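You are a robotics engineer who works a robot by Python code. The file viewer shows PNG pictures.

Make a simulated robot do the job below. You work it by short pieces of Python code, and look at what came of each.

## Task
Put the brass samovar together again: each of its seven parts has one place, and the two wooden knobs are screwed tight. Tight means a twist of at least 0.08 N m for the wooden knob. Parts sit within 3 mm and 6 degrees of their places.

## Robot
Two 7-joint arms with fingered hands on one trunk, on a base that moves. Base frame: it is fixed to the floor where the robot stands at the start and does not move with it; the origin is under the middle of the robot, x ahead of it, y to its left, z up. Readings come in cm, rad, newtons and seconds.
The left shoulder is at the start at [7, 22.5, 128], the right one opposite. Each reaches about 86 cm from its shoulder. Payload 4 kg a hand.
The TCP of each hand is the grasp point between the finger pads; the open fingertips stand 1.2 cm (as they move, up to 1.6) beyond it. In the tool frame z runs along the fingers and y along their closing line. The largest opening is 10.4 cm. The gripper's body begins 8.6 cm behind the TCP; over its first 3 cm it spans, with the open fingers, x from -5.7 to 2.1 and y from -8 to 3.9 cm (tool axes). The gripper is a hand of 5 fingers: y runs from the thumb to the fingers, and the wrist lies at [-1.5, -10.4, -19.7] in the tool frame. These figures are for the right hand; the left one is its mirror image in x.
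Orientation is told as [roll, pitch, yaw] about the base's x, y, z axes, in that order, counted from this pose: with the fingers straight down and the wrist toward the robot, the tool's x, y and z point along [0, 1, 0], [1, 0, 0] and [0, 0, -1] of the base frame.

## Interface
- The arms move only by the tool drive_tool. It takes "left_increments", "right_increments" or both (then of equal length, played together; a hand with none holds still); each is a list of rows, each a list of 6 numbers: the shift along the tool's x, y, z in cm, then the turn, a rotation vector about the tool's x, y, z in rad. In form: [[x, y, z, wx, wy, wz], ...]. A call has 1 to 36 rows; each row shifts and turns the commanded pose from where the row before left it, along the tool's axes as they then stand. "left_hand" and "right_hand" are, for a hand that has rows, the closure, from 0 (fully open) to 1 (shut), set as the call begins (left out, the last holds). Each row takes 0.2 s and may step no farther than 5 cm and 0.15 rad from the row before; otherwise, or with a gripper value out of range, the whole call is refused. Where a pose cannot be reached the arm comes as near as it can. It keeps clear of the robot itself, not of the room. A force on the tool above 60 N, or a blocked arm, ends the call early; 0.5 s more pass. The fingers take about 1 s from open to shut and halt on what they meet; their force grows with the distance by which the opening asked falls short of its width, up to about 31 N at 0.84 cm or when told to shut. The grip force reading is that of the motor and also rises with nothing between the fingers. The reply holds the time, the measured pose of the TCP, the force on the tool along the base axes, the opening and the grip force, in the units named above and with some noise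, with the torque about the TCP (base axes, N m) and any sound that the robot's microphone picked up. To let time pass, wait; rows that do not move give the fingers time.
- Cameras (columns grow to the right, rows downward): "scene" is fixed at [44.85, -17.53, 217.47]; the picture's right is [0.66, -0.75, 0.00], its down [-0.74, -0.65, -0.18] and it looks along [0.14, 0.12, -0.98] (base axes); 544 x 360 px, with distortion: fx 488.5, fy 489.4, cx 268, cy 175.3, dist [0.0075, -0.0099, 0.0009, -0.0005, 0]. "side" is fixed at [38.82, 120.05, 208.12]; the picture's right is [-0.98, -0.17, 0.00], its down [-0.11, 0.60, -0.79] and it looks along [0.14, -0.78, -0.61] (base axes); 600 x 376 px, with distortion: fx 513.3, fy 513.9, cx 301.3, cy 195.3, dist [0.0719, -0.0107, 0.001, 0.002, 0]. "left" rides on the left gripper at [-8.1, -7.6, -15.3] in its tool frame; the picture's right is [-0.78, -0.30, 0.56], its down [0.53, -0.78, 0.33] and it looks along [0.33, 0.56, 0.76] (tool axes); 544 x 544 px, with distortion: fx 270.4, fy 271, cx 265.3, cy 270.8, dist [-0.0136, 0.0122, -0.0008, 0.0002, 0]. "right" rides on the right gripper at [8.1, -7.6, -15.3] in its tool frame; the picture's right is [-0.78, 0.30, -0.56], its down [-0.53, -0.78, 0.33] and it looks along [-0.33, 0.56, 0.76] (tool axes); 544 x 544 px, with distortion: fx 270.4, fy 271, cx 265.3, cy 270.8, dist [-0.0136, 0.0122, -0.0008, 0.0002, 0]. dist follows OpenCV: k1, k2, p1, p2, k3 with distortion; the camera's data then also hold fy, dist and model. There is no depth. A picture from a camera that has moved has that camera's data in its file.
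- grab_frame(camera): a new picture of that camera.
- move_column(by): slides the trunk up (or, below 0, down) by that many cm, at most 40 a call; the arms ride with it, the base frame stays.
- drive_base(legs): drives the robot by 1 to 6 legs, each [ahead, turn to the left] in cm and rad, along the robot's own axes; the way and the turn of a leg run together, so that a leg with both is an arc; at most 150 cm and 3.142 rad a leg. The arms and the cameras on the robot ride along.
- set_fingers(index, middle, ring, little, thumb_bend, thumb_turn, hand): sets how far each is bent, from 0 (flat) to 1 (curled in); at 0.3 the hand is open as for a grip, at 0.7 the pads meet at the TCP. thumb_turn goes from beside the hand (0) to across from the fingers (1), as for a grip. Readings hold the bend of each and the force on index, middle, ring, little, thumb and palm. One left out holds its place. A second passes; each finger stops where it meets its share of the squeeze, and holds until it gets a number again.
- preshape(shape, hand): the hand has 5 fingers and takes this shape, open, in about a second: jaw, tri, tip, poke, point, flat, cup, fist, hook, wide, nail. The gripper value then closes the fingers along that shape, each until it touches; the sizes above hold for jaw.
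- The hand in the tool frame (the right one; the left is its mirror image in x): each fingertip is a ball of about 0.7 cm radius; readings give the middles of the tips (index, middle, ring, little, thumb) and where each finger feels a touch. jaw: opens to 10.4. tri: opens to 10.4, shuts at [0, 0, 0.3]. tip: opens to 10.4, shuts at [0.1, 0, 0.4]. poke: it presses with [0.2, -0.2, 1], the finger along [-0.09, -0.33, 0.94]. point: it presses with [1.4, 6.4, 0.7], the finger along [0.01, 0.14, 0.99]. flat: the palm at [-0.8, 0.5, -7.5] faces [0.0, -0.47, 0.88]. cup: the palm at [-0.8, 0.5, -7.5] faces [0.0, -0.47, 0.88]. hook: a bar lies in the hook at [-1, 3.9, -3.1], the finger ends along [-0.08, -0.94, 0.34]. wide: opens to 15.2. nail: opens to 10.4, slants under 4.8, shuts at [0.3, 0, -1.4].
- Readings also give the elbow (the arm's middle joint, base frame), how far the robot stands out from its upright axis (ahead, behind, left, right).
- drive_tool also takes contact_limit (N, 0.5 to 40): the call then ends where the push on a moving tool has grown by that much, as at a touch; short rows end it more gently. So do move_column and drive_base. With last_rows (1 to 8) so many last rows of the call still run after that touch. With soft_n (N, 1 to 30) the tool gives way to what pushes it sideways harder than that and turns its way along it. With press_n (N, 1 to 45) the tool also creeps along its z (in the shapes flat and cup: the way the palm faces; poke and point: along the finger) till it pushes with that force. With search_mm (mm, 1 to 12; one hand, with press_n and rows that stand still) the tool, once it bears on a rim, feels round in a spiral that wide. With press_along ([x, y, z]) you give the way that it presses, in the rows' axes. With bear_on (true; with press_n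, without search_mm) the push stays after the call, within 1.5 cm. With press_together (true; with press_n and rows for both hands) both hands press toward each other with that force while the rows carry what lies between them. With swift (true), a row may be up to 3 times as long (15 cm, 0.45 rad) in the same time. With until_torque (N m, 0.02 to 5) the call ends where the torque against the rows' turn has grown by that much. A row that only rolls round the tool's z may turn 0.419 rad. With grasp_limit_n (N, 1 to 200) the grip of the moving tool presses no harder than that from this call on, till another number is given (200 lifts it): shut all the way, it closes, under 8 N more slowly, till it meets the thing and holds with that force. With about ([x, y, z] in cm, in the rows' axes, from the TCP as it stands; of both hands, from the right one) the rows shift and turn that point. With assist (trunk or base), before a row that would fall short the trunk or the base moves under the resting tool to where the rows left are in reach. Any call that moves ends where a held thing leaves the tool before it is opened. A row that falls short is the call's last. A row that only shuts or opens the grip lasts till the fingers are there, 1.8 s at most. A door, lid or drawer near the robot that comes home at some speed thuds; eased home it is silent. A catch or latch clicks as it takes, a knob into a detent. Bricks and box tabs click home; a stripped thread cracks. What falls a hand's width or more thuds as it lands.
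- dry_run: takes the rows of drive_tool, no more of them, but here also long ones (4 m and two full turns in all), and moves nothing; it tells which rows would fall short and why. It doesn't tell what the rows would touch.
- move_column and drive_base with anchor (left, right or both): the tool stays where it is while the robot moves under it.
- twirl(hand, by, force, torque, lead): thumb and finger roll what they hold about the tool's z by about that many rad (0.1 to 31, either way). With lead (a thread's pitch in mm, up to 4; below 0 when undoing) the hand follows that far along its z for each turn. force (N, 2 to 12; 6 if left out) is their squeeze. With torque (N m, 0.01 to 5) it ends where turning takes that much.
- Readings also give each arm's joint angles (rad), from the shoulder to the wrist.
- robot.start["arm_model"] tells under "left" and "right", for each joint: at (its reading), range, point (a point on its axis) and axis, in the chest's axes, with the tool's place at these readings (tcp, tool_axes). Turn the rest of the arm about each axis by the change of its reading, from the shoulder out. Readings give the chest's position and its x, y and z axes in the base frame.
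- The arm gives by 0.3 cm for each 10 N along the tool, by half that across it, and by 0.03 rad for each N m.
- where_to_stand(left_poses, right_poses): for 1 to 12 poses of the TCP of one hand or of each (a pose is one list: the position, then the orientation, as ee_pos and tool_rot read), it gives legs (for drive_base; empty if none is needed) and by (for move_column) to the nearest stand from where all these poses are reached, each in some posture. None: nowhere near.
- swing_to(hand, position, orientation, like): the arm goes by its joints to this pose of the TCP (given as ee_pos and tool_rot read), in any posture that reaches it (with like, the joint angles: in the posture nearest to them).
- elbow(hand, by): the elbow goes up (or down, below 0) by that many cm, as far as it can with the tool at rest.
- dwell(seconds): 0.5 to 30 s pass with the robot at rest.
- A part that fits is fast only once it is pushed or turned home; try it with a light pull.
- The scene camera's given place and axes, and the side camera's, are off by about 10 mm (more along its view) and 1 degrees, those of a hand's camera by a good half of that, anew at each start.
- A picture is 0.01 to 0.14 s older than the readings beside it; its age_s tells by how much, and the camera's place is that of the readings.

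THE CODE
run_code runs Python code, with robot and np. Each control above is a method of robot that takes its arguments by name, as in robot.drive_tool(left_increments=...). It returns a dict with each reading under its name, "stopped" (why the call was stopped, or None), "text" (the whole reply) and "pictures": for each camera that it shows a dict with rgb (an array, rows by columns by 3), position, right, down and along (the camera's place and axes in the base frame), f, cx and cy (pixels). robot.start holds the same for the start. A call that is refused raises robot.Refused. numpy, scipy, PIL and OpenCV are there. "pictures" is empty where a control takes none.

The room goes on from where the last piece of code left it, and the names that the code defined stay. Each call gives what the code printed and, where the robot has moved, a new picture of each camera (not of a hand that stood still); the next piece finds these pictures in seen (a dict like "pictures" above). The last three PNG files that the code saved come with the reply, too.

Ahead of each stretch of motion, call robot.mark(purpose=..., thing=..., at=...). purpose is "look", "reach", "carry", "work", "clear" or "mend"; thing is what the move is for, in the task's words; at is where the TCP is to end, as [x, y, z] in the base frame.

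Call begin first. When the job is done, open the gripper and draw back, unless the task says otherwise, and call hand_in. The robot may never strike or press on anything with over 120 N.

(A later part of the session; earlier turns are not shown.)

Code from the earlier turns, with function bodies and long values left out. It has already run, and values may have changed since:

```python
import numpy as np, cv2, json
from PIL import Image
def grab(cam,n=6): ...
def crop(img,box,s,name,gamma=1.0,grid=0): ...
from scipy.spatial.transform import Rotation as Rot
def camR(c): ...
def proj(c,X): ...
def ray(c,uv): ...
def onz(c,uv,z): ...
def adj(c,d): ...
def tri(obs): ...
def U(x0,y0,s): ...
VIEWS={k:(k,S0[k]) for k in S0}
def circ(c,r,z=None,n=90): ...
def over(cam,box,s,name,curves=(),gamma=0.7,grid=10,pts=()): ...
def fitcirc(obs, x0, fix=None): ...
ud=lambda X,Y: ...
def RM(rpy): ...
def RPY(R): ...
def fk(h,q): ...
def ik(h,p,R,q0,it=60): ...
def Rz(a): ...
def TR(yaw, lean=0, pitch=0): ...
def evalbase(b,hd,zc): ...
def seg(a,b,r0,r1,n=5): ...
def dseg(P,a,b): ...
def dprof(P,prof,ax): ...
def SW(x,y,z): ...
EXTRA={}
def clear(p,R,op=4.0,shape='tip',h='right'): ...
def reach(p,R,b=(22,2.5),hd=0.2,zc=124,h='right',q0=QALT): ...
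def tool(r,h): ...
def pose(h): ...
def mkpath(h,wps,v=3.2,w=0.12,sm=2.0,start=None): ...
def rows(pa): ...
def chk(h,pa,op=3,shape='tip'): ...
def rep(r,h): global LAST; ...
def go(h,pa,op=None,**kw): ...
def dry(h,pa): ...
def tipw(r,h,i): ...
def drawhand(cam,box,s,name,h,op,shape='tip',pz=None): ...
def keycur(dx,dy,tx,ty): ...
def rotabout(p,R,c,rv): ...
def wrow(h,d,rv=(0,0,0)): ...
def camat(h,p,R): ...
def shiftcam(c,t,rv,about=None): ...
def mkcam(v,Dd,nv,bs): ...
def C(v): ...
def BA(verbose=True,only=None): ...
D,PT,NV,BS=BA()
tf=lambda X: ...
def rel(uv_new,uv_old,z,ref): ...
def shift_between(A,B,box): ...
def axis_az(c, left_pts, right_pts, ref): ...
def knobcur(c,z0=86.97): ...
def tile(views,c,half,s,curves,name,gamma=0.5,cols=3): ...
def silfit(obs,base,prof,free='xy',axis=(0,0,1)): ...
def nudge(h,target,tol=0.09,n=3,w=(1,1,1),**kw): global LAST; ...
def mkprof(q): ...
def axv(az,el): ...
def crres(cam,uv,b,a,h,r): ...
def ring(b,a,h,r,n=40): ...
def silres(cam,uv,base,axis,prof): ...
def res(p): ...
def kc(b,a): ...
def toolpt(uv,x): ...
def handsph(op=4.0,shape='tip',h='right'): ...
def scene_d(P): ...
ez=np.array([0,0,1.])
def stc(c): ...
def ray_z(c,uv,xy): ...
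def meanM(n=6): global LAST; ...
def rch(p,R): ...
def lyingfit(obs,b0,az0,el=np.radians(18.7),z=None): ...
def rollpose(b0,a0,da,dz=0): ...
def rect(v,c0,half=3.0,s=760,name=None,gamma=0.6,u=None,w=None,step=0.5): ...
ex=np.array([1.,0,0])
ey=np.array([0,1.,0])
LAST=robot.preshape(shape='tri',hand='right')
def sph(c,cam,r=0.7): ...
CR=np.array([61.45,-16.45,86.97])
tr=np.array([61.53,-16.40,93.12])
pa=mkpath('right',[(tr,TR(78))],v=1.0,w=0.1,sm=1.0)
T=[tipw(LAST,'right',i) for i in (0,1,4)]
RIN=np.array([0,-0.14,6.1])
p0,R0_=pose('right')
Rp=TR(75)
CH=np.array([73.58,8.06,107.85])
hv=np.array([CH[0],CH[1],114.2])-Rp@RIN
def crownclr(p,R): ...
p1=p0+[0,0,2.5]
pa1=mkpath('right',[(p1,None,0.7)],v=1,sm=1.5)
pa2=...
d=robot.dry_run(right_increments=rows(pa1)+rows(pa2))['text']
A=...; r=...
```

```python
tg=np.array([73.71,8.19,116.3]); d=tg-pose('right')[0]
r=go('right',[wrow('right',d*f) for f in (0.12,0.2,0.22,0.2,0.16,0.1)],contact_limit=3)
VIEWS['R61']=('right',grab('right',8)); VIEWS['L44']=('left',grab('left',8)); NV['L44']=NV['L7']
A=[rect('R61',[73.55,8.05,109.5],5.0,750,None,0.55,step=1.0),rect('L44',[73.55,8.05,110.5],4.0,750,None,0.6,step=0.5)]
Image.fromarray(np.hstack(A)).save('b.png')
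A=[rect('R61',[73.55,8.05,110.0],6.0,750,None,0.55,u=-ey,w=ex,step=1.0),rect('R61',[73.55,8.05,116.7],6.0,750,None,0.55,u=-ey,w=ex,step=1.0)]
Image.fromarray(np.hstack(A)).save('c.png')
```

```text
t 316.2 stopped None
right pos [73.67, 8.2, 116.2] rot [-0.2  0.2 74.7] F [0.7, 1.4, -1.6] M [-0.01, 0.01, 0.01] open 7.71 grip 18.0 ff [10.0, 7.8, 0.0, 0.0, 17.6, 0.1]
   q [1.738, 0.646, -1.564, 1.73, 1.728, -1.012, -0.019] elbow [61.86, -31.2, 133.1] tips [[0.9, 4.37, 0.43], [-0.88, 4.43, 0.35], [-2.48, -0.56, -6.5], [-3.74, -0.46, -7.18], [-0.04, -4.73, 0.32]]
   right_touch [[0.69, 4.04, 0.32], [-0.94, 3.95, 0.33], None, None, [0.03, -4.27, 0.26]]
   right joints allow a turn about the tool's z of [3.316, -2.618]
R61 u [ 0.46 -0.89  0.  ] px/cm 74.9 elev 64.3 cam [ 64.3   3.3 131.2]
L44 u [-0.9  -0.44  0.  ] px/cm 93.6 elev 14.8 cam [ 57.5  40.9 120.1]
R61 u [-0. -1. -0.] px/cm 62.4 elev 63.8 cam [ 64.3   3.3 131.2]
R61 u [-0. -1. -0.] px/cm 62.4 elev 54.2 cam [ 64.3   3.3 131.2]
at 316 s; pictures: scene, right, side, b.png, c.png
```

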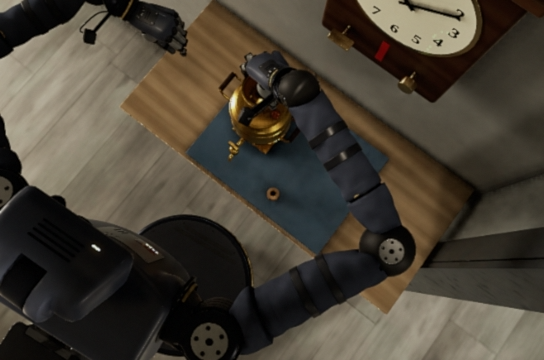

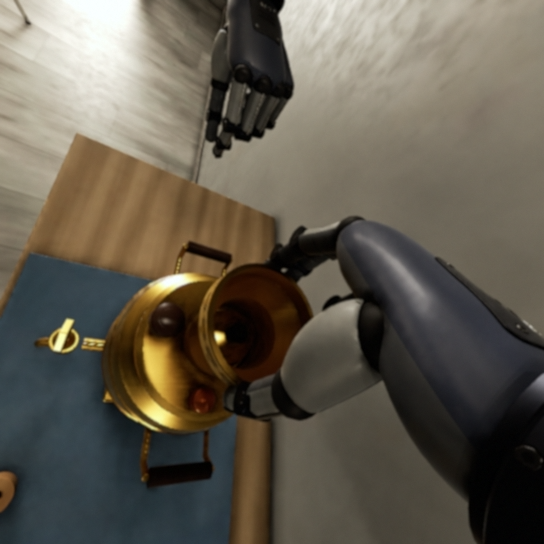

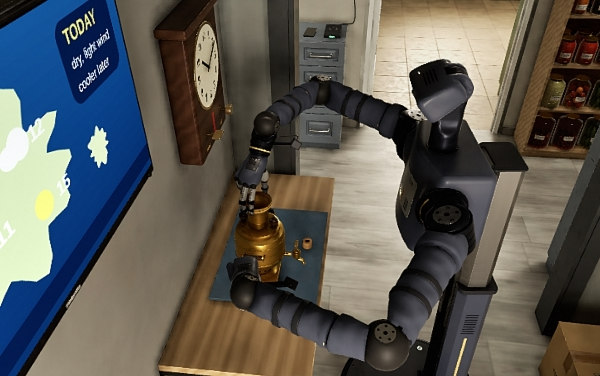

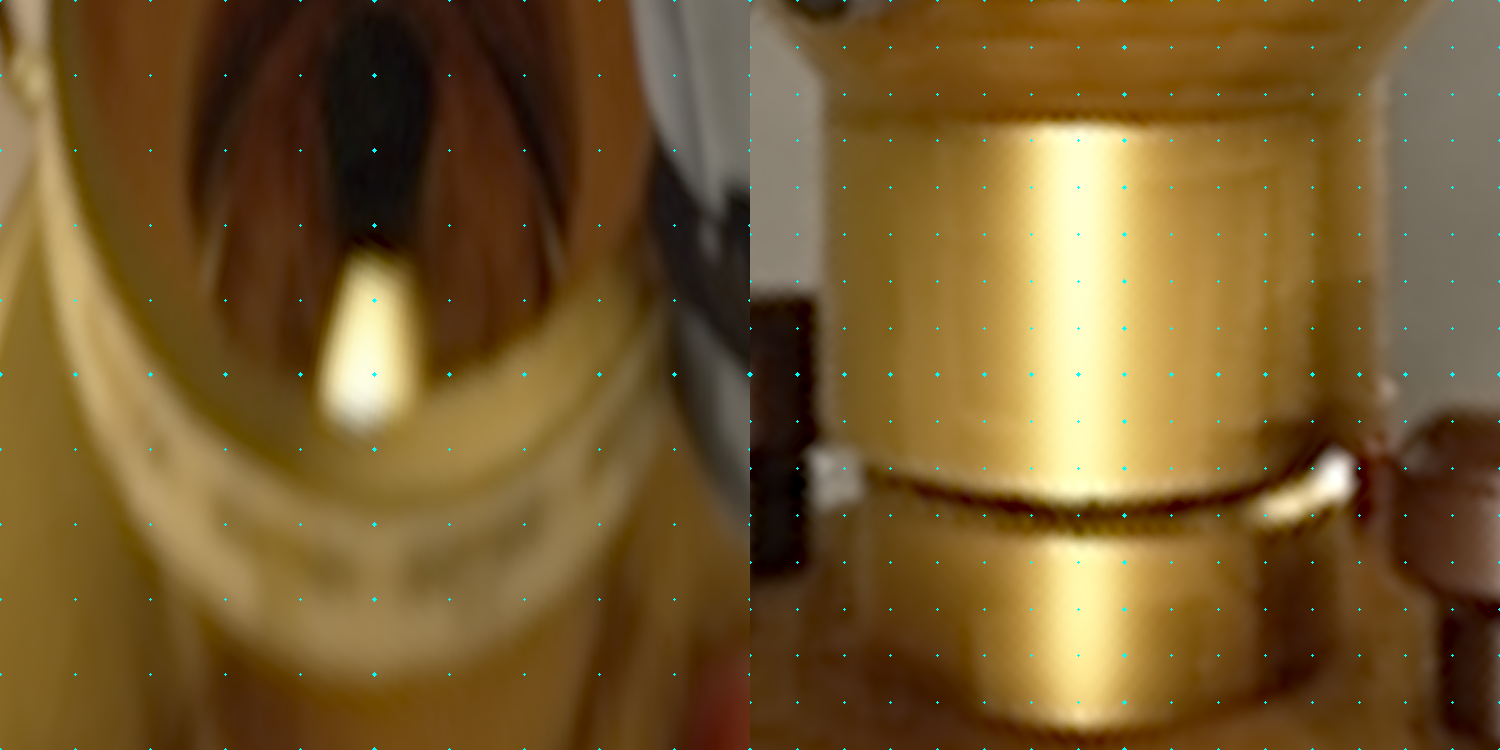

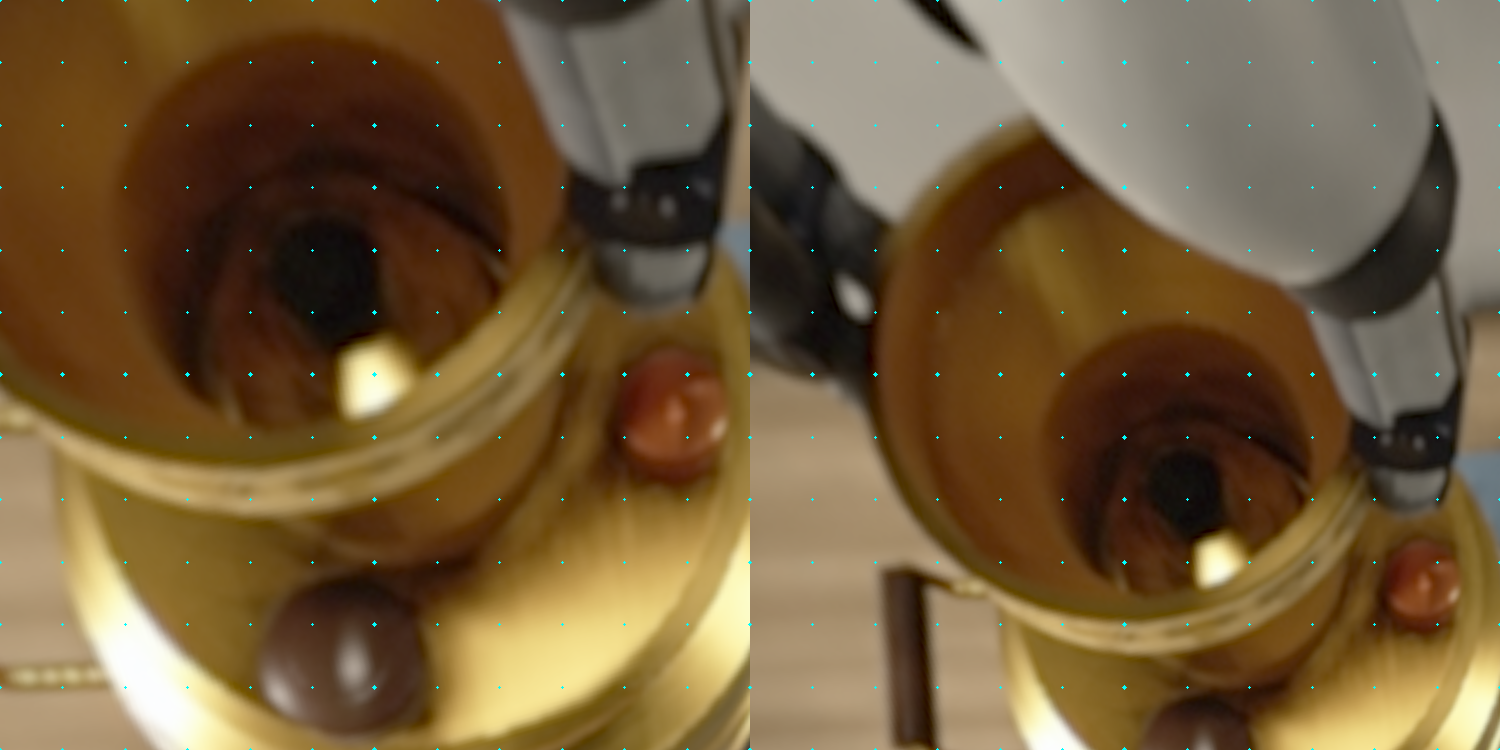

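```python
rw=[wrow('right',[-0.05,0.01,-0.15])]+[wrow('right',[0,0,-0.15])]*3+[wrow('right',[0,0,-0.25])]*6+[wrow('right',[0,0,-0.15])]*4
r=go('right',rw,contact_limit=4)
VIEWS['L45']=('left',grab('left',8)); NV['L45']=NV['L7']; VIEWS['R62']=('right',grab('right',8))
A=[rect('R62',[73.55,8.05,109.5],5.0,750,None,0.55,step=1.0),rect('L45',[73.55,8.05,110.5],4.0,750,None,0.6,step=0.5)]
Image.fromarray(np.hstack(A)).save('b.png')
```

```text
t 319.9 stopped stopped in row 14 (right hand): the force on the tool changed by as much as was asked; the commanded pose now lies on the row's line, as far along as the tool got
right pos [73.42, 8.04, 113.78] rot [-0.2  0.1 74.7] F [0.1, -0.7, 0.2] M [0.08, -0.01, -0.03] open 7.63 grip 17.6 ff [9.1, 8.1, 0.1, 0.0, 16.4, 0.0]
   q [1.695, 0.654, -1.58, 1.749, 1.684, -0.976, -0.012] elbow [61.64, -31.48, 131.93] tips [[0.9, 4.37, 0.43], [-0.95, 4.2, 0.44], [-2.48, -0.56, -6.5], [-3.74, -0.46, -7.18], [-0.04, -4.73, 0.32]]
   right_touch [[0.71, 3.84, 0.44], [-0.84, 3.87, 0.42], None, None, [-0.14, -4.39, 0.28]]
   right joints allow a turn about the tool's z of [3.316, -2.618]
   stopped in row 14 (right hand) the force on the tool changed by as much as was asked; the commanded pose now lies on the row's line, as far along as the tool got
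R62 u [ 0.46 -0.89  0.  ] px/cm 74.9 elev 61.1 cam [ 64.2   3.2 128.5]
L45 u [-0.9  -0.44  0.  ] px/cm 93.6 elev 14.8 cam [ 57.5  40.9 120.1]
at 320 s; pictures: scene, right, side, b.png
```

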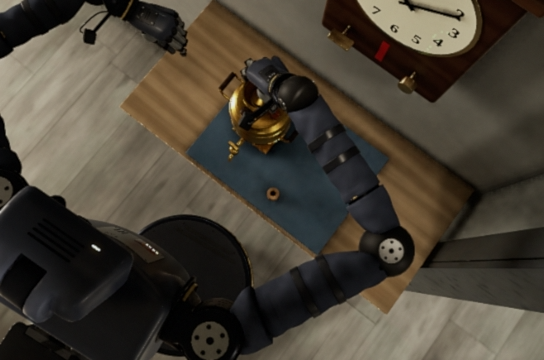

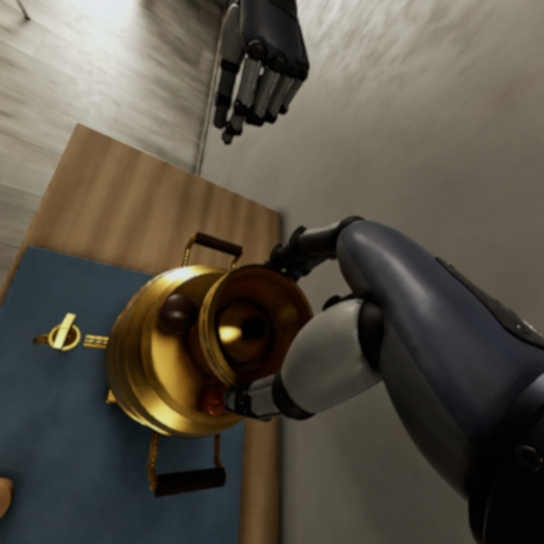

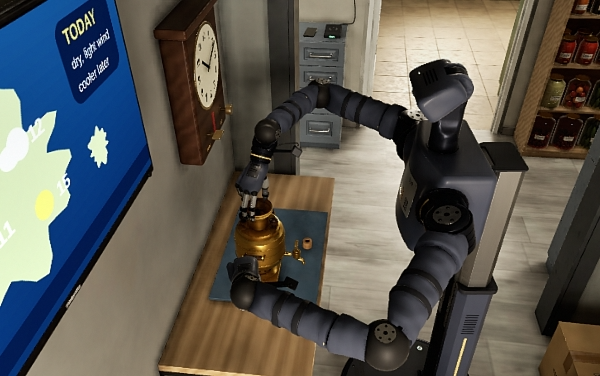

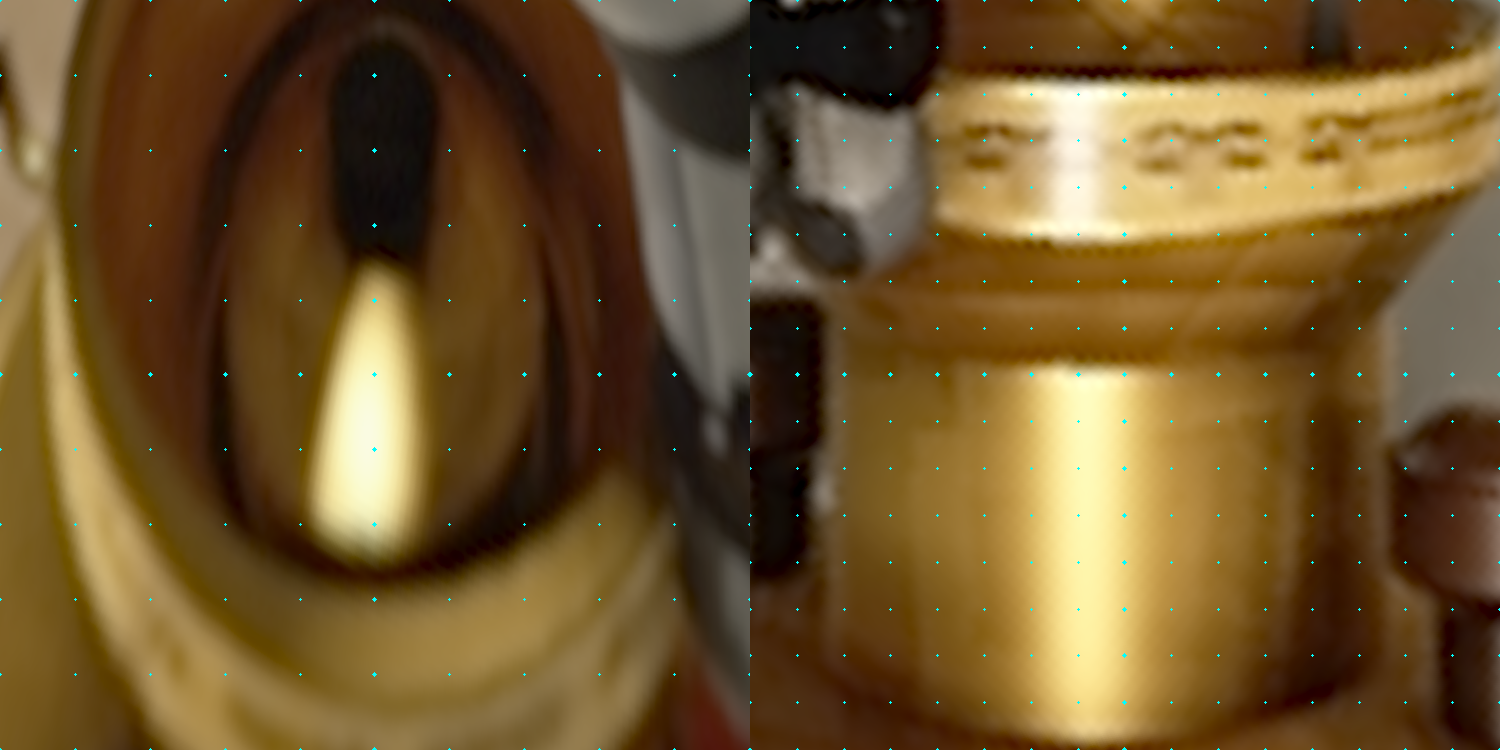

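```python
robot.mark(purpose="work",thing="crown",at=[73.5,8.1,113.6])
r=go('right',[[0]*6]*10,op=0,grasp_limit_n=25,press_n=17)
VIEWS['L46']=('left',grab('left',8)); NV['L46']=NV['L7']
A=[rect('L45',[73.55,8.05,109.5],8.5,750,None,0.6,step=1.0),rect('L46',[73.55,8.05,109.5],8.5,750,None,0.6,step=1.0)]
Image.fromarray(np.hstack(A)).save('b.png')
```

```text
t 322.1 stopped None
right pos [73.53, 8.21, 113.74] rot [-0.5 -0.4 74.7] F [0.1, -2.1, 16.1] M [-0.06, 0.0, 0.04] open 7.39 grip 25.0 ff [11.7, 10.4, 0.1, 0.0, 23.9, 0.0]
   q [1.686, 0.656, -1.578, 1.751, 1.67, -0.965, -0.01] elbow [61.64, -31.5, 131.59] tips [[0.79, 4.29, 0.32], [-0.95, 4.2, 0.44], [-2.48, -0.56, -6.5], [-3.74, -0.46, -7.18], [-0.04, -4.73, 0.32]]
   left_mean force [0.0, -0.05, 0.14]
   right_mean force [0.33, -1.56, 13.11]
   right_touch [[0.65, 3.87, 0.34], [-0.74, 3.77, 0.36], None, None, [-0.11, -4.3, 0.28]]
   right joints allow a turn about the tool's z of [3.142, -2.618]
L45 u [-0.9  -0.44  0.  ] px/cm 44.1 elev 16.2 cam [ 57.5  40.9 120.1]
L46 u [-0.9  -0.44  0.  ] px/cm 44.1 elev 16.4 cam [ 57.3  40.9 120.3]
at 322 s; pictures: scene, side, b.png
```

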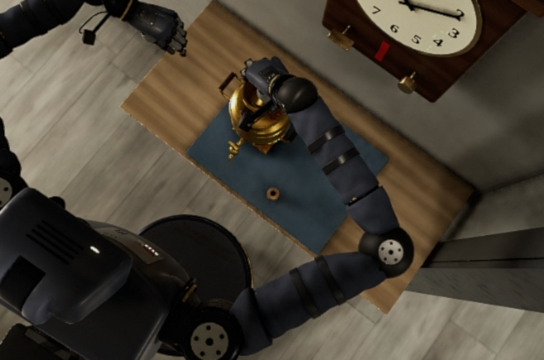

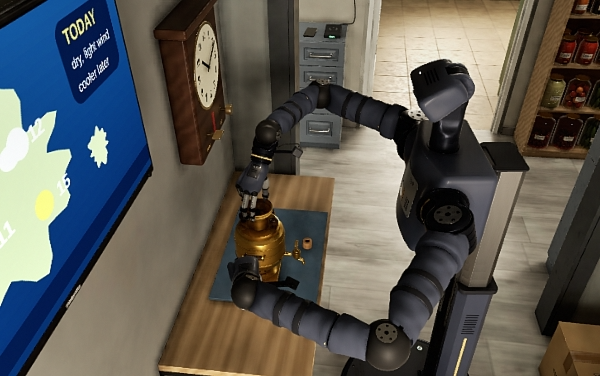

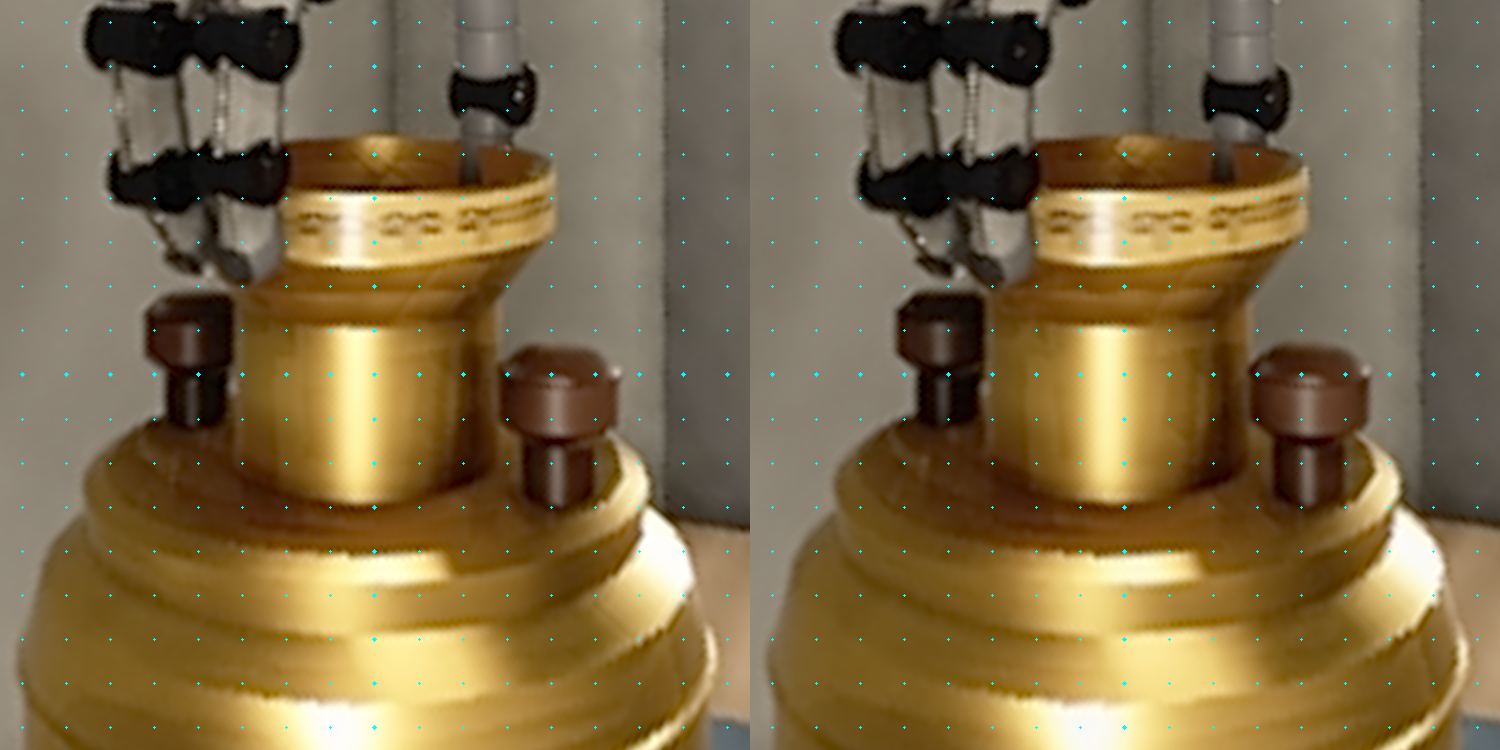

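```python
A=[]
for v in ['L7','L8','L9','L10','scene','R10']:
    c=C(v); d=np.array([73.55,8.0,106.5])-c['position']
    if v in('scene','R10'): a=rect(v,[73.55,8.0,107],8.5,520,None,0.55,u=-ey,w=ex,step=100)
    else: a=rect(v,[73.55,8.0,108],8.5,520,None,0.55,step=100)
    cv2.putText(a,v,(4,14),0,0.5,(255,255,0),1); A.append(a)
Image.fromarray(np.vstack([np.hstack(A[i:i+3]) for i in range(0,len(A),3)])).save('b.png')
A=[]
for v in ['L2','R2','R7','R9']:
    im=np.clip(255*(np.asarray(C(v)['rgb'])/255)**0.6,0,255).astype(np.uint8); A.append(cv2.resize(im,(760,760),interpolation=cv2.INTER_CUBIC))
Image.fromarray(np.vstack([np.hstack(A[i:i+2]) for i in range(0,len(A),2)])).save('c.png')
```

```text
L7 u [-0.9  -0.44  0.  ] px/cm 30.5 elev 18.5 cam [ 57.3  40.7 120.2]
L8 u [-0.9  -0.44  0.  ] px/cm 30.5 elev 18.2 cam [ 57.5  40.9 120.1]
L9 u [-0.9  -0.44  0.  ] px/cm 30.5 elev 18.2 cam [ 57.5  40.9 120.1]
L10 u [-0.9  -0.44  0.  ] px/cm 30.5 elev 18.2 cam [ 57.4  40.7 120. ]
scene u [-0. -1. -0.] px/cm 30.5 elev 70.7 cam [ 45.4 -18.2 217.3]
R10 u [-0. -1. -0.] px/cm 30.5 elev 64.3 cam [ 63.1   8.7 128.8]
at 322 s; pictures: b.png, c.png
```

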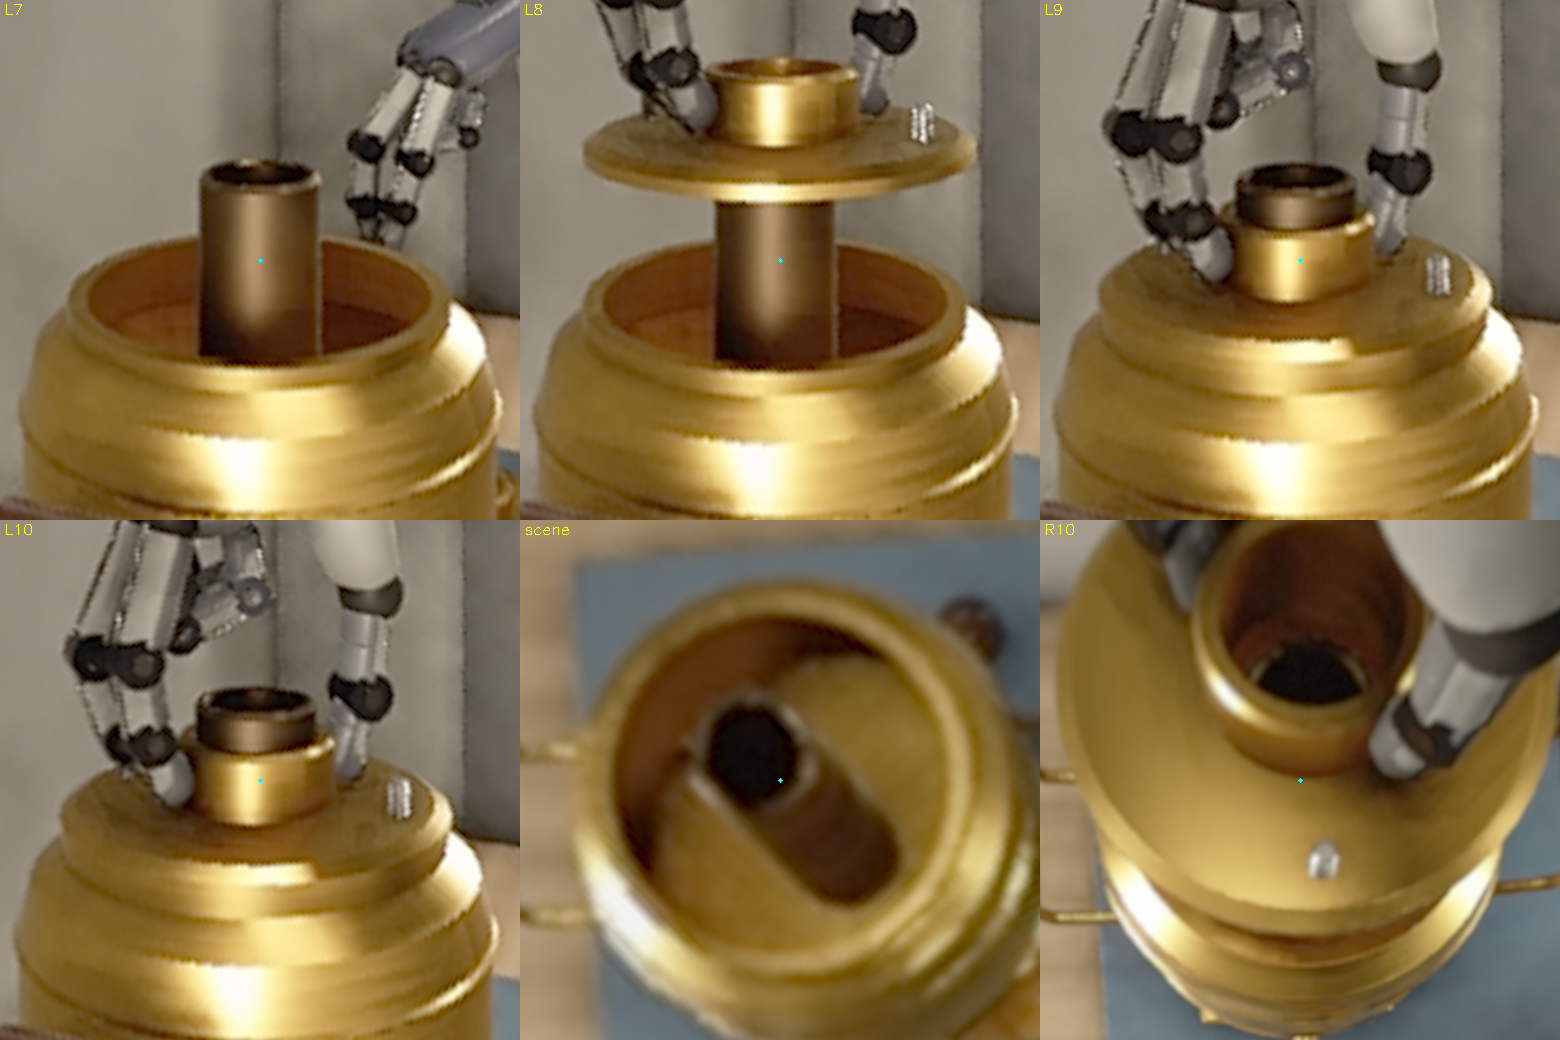

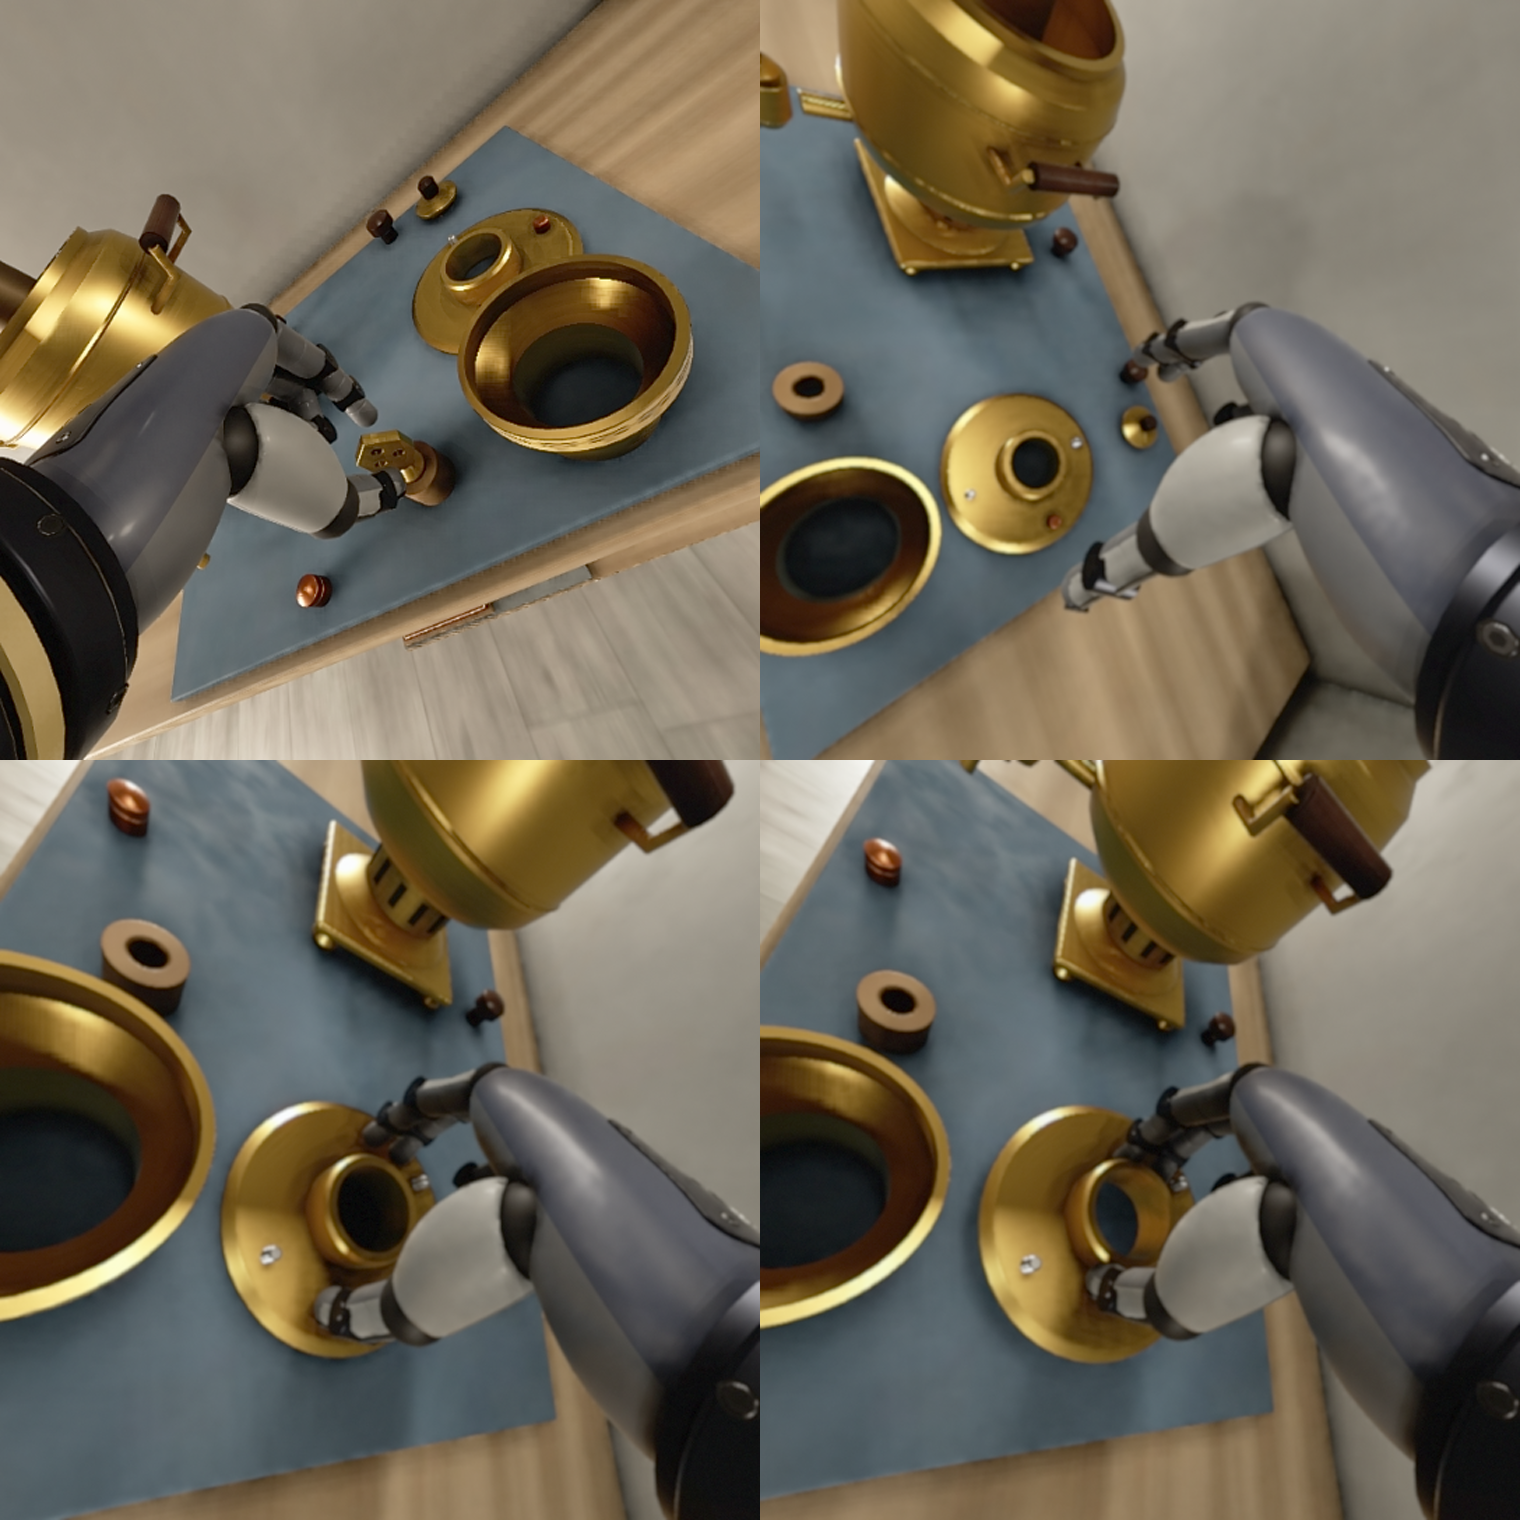

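```python
print({k:np.round(v,2) for k,v in PT.items()} if isinstance(PT,dict) else PT)
print(SW(0,0,100),SW(10,0,100))
A=[rect('scene',[72,-8,88.0],24,1100,'b.png',0.7,u=-ey,w=ex,step=4.0)]
```

```text
{'mFL': array([87.23, 20.81, 86.97]), 'mNL': array([54.26, 18.62, 86.96]), 'mFR': array([ 89.94, -23.9 ,  86.97]), 'mNR': array([ 57.19, -26.04,  86.98]), 'studF': array([ 78.15, -14.9 ,  88.29]), 'studN': array([ 68.76, -16.1 ,  88.22]), 'pin': array([ 74.13, -20.29,  88.2 ]), 'lid': array([ 73.5 , -15.53,  89.71]), 'knobA': array([86.67, -9.92, 89.18]), 'capk': array([ 85.66, -15.37,  89.49]), 'cap': array([ 85.53, -15.38,  87.97]), 'vent': array([57.63,  2.79, 88.18]), 'tap': array([62.27,  7.26, 97.85]), 'chim': array([ 73.41,   8.01, 110.81]), 'baseNR': array([68.29,  1.96, 88.84]), 'crown': array([ 61.34, -16.39,  93.69]), 'knobB': array([83.71,  5.03, 89.16]), 'keytop': array([61.6 , -6.83, 93.97]), 'kNa': array([61.31, -6.82, 93.93]), 'kNl': array([61.18, -5.5 , 92.84]), 'kNr': array([61.26, -8.21, 92.85]), 'kFa': array([61.8 , -6.85, 94.04]), 'venttop': array([57.57,  2.83, 88.55]), 'spout': array([60.02,  7.07, 92.85]), 'stand': array([61.42, -6.9 , 89.46])}
[ 73.55   8.   100.  ] [ 83.52314477   8.73238197 100.        ]
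scene u [-0. -1. -0.] px/cm 22.9 elev 77.5 cam [ 45.4 -18.2 217.3]
at 322 s; pictures: b.png
```

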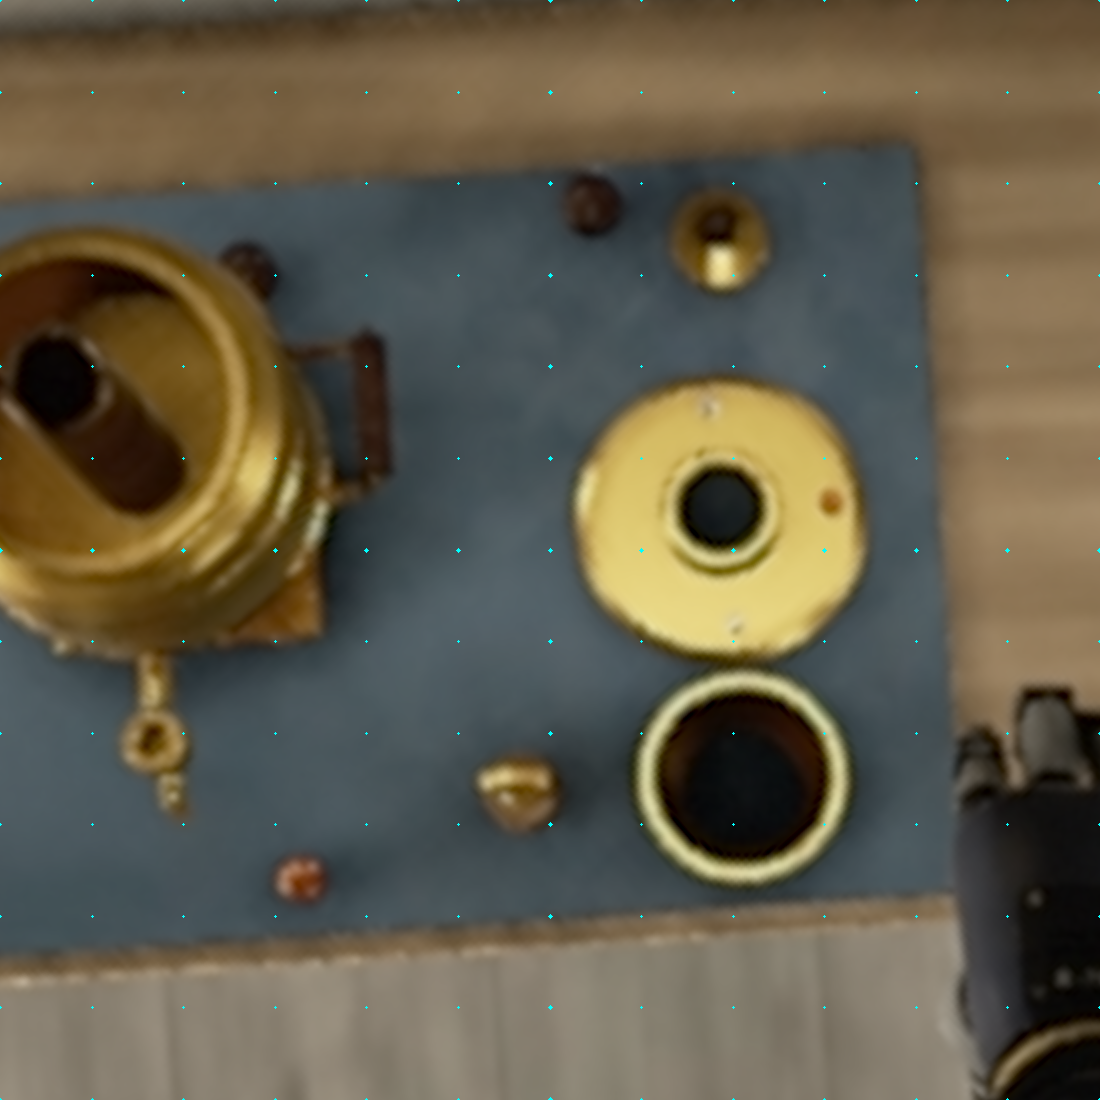

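```python
CPROF=[(0,107.8),(2.95,107.8),(2.95,111.1),(4.22,112.9),(4.22,114.45),(0,114.45)]
AXk=np.array([73.57,8.1])
EXTRA['crown']=lambda P: dprof(P,CPROF,AXk)
EXTRA['knobA']=lambda P: np.maximum(np.hypot(P[:,0]-68.8,P[:,1]-8.59)-1.28,P[:,2]-110.9)
EXTRA['knobB']=lambda P: np.maximum(np.hypot(P[:,0]-78.35,P[:,1]-7.61)-1.28,P[:,2]-110.9)
Rnow=pose('right')[1]; res=[]
for mode in ('front','rear'):
  for shape in ('tri','tip'):
    for op in (4,7,10.4):
      for yaw in (45,60,75,90):
        for lean in ((-20,-30,-40,-50) if mode=='front' else (0,10,20)):
          for pitch in ((-15,0,15) if mode=='front' else (0,15,30)):
            R=TR(yaw,lean,pitch); y=op/2+0.85
            if mode=='front':
                tl=np.array([0.88 if shape=='tri' else 0,y,0.4]); pts=[np.array([68.6,8.59+2.3,109.95]),np.array([68.6,7.7+1.97,109.95])]; skip='knobA'
            else:
                tl=np.array([0,-y,0.3]); pts=[np.array([78.55,7.61-2.3,109.95]),np.array([78.55,8.5-1.97,109.95])]; skip='knobB'
            cs=[clear(q-R@tl,R,op,shape) for q in pts]
            m={k:min(c[k] for c in cs) for k in cs[0] if k!=skip}
            k=min(m,key=m.get); ang=np.degrees(np.linalg.norm(Rot.from_matrix(R@Rnow.T).as_rotvec()))
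            res.append((m[k],k,round(ang),mode,shape,op,yaw,lean,pitch,m['crown'],m['clock'],cs[0][skip]))
for mode in ('front','rear'):
  for shape in ('tri','tip'):
    rs=sorted([x for x in res if x[3]==mode and x[4]==shape],key=lambda x:-(min(x[0],1.0)-x[2]*0.008))[:5]
    for x in rs: print(x)
```

```text
(0.1, 'crown', 35, 'front', 'tri', 7, 90, -30, -15, 0.1, 18.8, 0.3)
(0.1, 'crown', 35, 'front', 'tri', 10.4, 90, -30, -15, 0.1, 18.5, 0.3)
(0.1, 'crown', 39, 'front', 'tri', 4, 75, -40, 0, 0.1, 20.9, 0.3)
(0.1, 'crown', 39, 'front', 'tri', 7, 75, -40, 0, 0.1, 20.9, 0.3)
(0.1, 'crown', 39, 'front', 'tri', 10.4, 75, -40, 0, 0.1, 20.8, 0.3)
(1.0, 'crown', 27, 'front', 'tip', 10.4, 60, -20, 15, 1.0, 20.5, 0.3)
(1.0, 'crown', 30, 'front', 'tip', 10.4, 60, -20, -15, 1.0, 19.2, 0.3)
(1.3, 'body', 33, 'front', 'tip', 10.4, 60, -30, 0, 1.5, 21.1, 0.3)
(1.0, 'crown', 33, 'front', 'tip', 10.4, 75, -30, -15, 1.0, 20.4, 0.3)
(1.3, 'body', 34, 'front', 'tip', 10.4, 60, -30, 15, 1.4, 21.5, 0.3)
(1.2, 'crown', 25, 'rear', 'tri', 4, 75, 20, 15, 1.2, 3.1, 0.3)
(1.1, 'crown', 25, 'rear', 'tri', 7, 75, 20, 15, 1.1, 2.5, 0.3)
(1.1, 'clock', 25, 'rear', 'tri', 10.4, 75, 20, 15, 1.1, 1.1, 0.3)
(1.1, 'crown', 31, 'rear', 'tri', 4, 75, 10, 30, 1.1, 6.5, 0.3)
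(1.0, 'crown', 33, 'rear', 'tri', 7, 90, 0, 30, 1.0, 5.5, 0.3)
(1.0, 'crown', 23, 'rear', 'tip', 4, 90, 10, 15, 1.0, 2.0, 0.3)
(1.2, 'crown', 25, 'rear', 'tip', 4, 75, 20, 15, 1.2, 3.1, 0.3)
(1.1, 'crown', 25, 'rear', 'tip', 7, 75, 20, 15, 1.1, 2.5, 0.3)
(1.1, 'clock', 25, 'rear', 'tip', 10.4, 75, 20, 15, 1.1, 1.1, 0.3)
(1.1, 'crown', 31, 'rear', 'tip', 4, 75, 10, 30, 1.1, 6.5, 0.3)
at 322 s; pictures: none, as the robot has not moved
```

```python
p0,R0_=pose('right'); Rq=TR(60,-30); tl=np.array([0.2,5.9,0.35])
pre=np.array([68.55,11.15,110.05])-Rq@tl
mid=np.array([66.3,7.6,115.2]); Rm=TR(64,-22)
pa1=mkpath('right',[(p0+[-1.2,0.3,1.6],TR(74,-2),1.2),(np.array([69.5,8.6,116.0]),TR(70,-12)),(mid,Rm)],v=2.2,w=0.1,sm=1.5)
pa2=mkpath('right',[(pre+[0,0.2,1.8],Rq),(pre,Rq,0.9)],v=1.8,w=0.1,sm=1.5,start=(mid,Rm))
chk('right',pa1[1:],10.4,'tri'); chk('right',pa2,10.4,'tip'); print(clear(mid,Rm,10.4,'tri'))
rw1=[wrow('right',[0,0,0.55]),[0]*6,[0]*6]+rows(pa1)
d=robot.dry_run(right_increments=rw1+rows(pa2))['text']; print(d)
ok=min(clear(p,R,10.4,'tri')['crown'] for p,R in pa1)>0.5 and min(min(clear(p,R,10.4,'tip')[k] for k in('crown','body')) for p,R in pa2)>0.8
if 'every row is in reach' in d and ok:
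    robot.mark(purpose="clear",thing="crown",at=mid.tolist())
    r=go('right',rw1,op=10.4)
    robot.mark(purpose="reach",thing="lid",at=pre.round(1).tolist())
    LAST=robot.preshape(shape='tip',hand='right'); print(LAST['right_fingertips'])
    tl=np.array(LAST['right_fingertips'][0]); pre=np.array([68.55,11.15,110.05])-Rq@tl
    pa2=mkpath('right',[(pre+[0,0.2,1.8],Rq),(pre,Rq,0.9)],v=1.8,w=0.1,sm=1.5)
    r=go('right',pa2,contact_limit=4); print(tipw(LAST,'right',0))
    VIEWS['R63']=('right',grab('right',8)); VIEWS['L47']=('left',grab('left',8)); NV['L47']=NV['L7']; VIEWS['sc12']=('scene',grab('scene',8))
    A=[rect('R63',[71.5,8.1,110.2],9,750,None,0.6,u=-ey,w=ex,step=1.0),rect('L47',[71.5,8.05,110.5],8.5,750,None,0.6,step=1.0)]
    Image.fromarray(np.hstack(A)).save('b.png')
    rect('sc12',[73.5,8,110.2],8.0,700,'c.png',0.7,u=-ey,w=ex,step=1.0)
```

```text
7 rows; clearance {'body': 4.1, 'handle': 8.9, 'tap': 16.7, 'wall': 16.2, 'clock': 8.2, 'door': 39.8, 'table': 26.0, 'key': 12.3, 'knobB': 4.8, 'stand': 25.8, 'knobA': 2.9, 'vent': 3.4, 'cap': 3.1, 'crown': 1.0}
6 rows; clearance {'body': 1.5, 'handle': 7.9, 'tap': 12.7, 'wall': 25.4, 'clock': 18.3, 'door': 44.8, 'table': 22.5, 'key': 8.5, 'knobB': 7.6, 'stand': 20.8, 'knobA': 0.6, 'vent': 5.5, 'cap': 2.9, 'crown': 1.2}
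{'body': 5.2, 'handle': 10.1, 'tap': 16.7, 'wall': 24.7, 'clock': 18.3, 'door': 44.8, 'table': 26.8, 'key': 12.3, 'knobB': 7.9, 'stand': 25.8, 'knobA': 2.9, 'vent': 7.9, 'cap': 3.2, 'crown': 1.1}
every row is in reach
right fingertips at the last pose, as now bent (base frame): [[67.3, 9.9, 109.3], [68.6, 9.2, 110.1], [64.4, 6.1, 116.9], [65.1, 5.8, 118.1], [63.3, 1.8, 109.8]]
t 324.9 stopped None
right pos [66.32, 7.57, 114.85] rot [-21.7   0.4  63.9] F [0.1, 0.3, 0.1] M [-0.01, 0.0, 0.01] open 9.63 grip 0.1 ff [0.1, 0.0, 0.1, 0.0, 0.0, 0.0]
   q [1.876, 0.586, -1.689, 2.215, 1.101, -1.206, 0.726] elbow [61.56, -29.93, 136.64] tips [[0.84, 5.82, 0.3], [-0.88, 5.88, 0.41], [-2.54, -0.71, -5.63], [-3.58, -0.82, -6.24], [-0.07, -5.9, 0.22]]
   right joints allow a turn about the tool's z of [2.269, -3.665]
[[0.1, 5.75, 0.29], [-0.87, -0.37, -4.29], [-2.54, -0.71, -5.63], [-3.58, -0.82, -6.24], [-0.07, -5.9, 0.22]]
t 328.6 stopped None
right pos [65.69, 6.21, 110.36] rot [-30.2   0.2  59.9] F [0.2, 0.1, -0.2] M [-0.01, 0.03, 0.0] open 9.72 grip 0.0 ff [0.0, 0.1, 0.0, 0.0, 0.0, 0.0]
   q [1.815, 0.51, -1.815, 2.311, 0.82, -1.365, 0.927] elbow [62.83, -27.14, 135.41] tips [[0.1, 5.75, 0.29], [-0.88, -0.44, -4.72], [-2.54, -0.71, -5.63], [-3.58, -0.82, -6.24], [-0.07, -5.9, 0.22]]
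   right joints allow a turn about the tool's z of [1.92, -3.84]
[ 68.62175995  11.15534565 110.03605547]
R63 u [-0. -1. -0.] px/cm 41.6 elev 22.5 cam [ 49.9   7.1 119.2]
L47 u [-0.92 -0.39  0.  ] px/cm 44.1 elev 15.1 cam [ 57.5  40.8 120.1]
sc12 u [-0. -1. -0.] px/cm 43.7 elev 70.2 cam [ 45.4 -18.2 217.3]
at 336 s; pictures: scene, right, side, b.png, c.png
```

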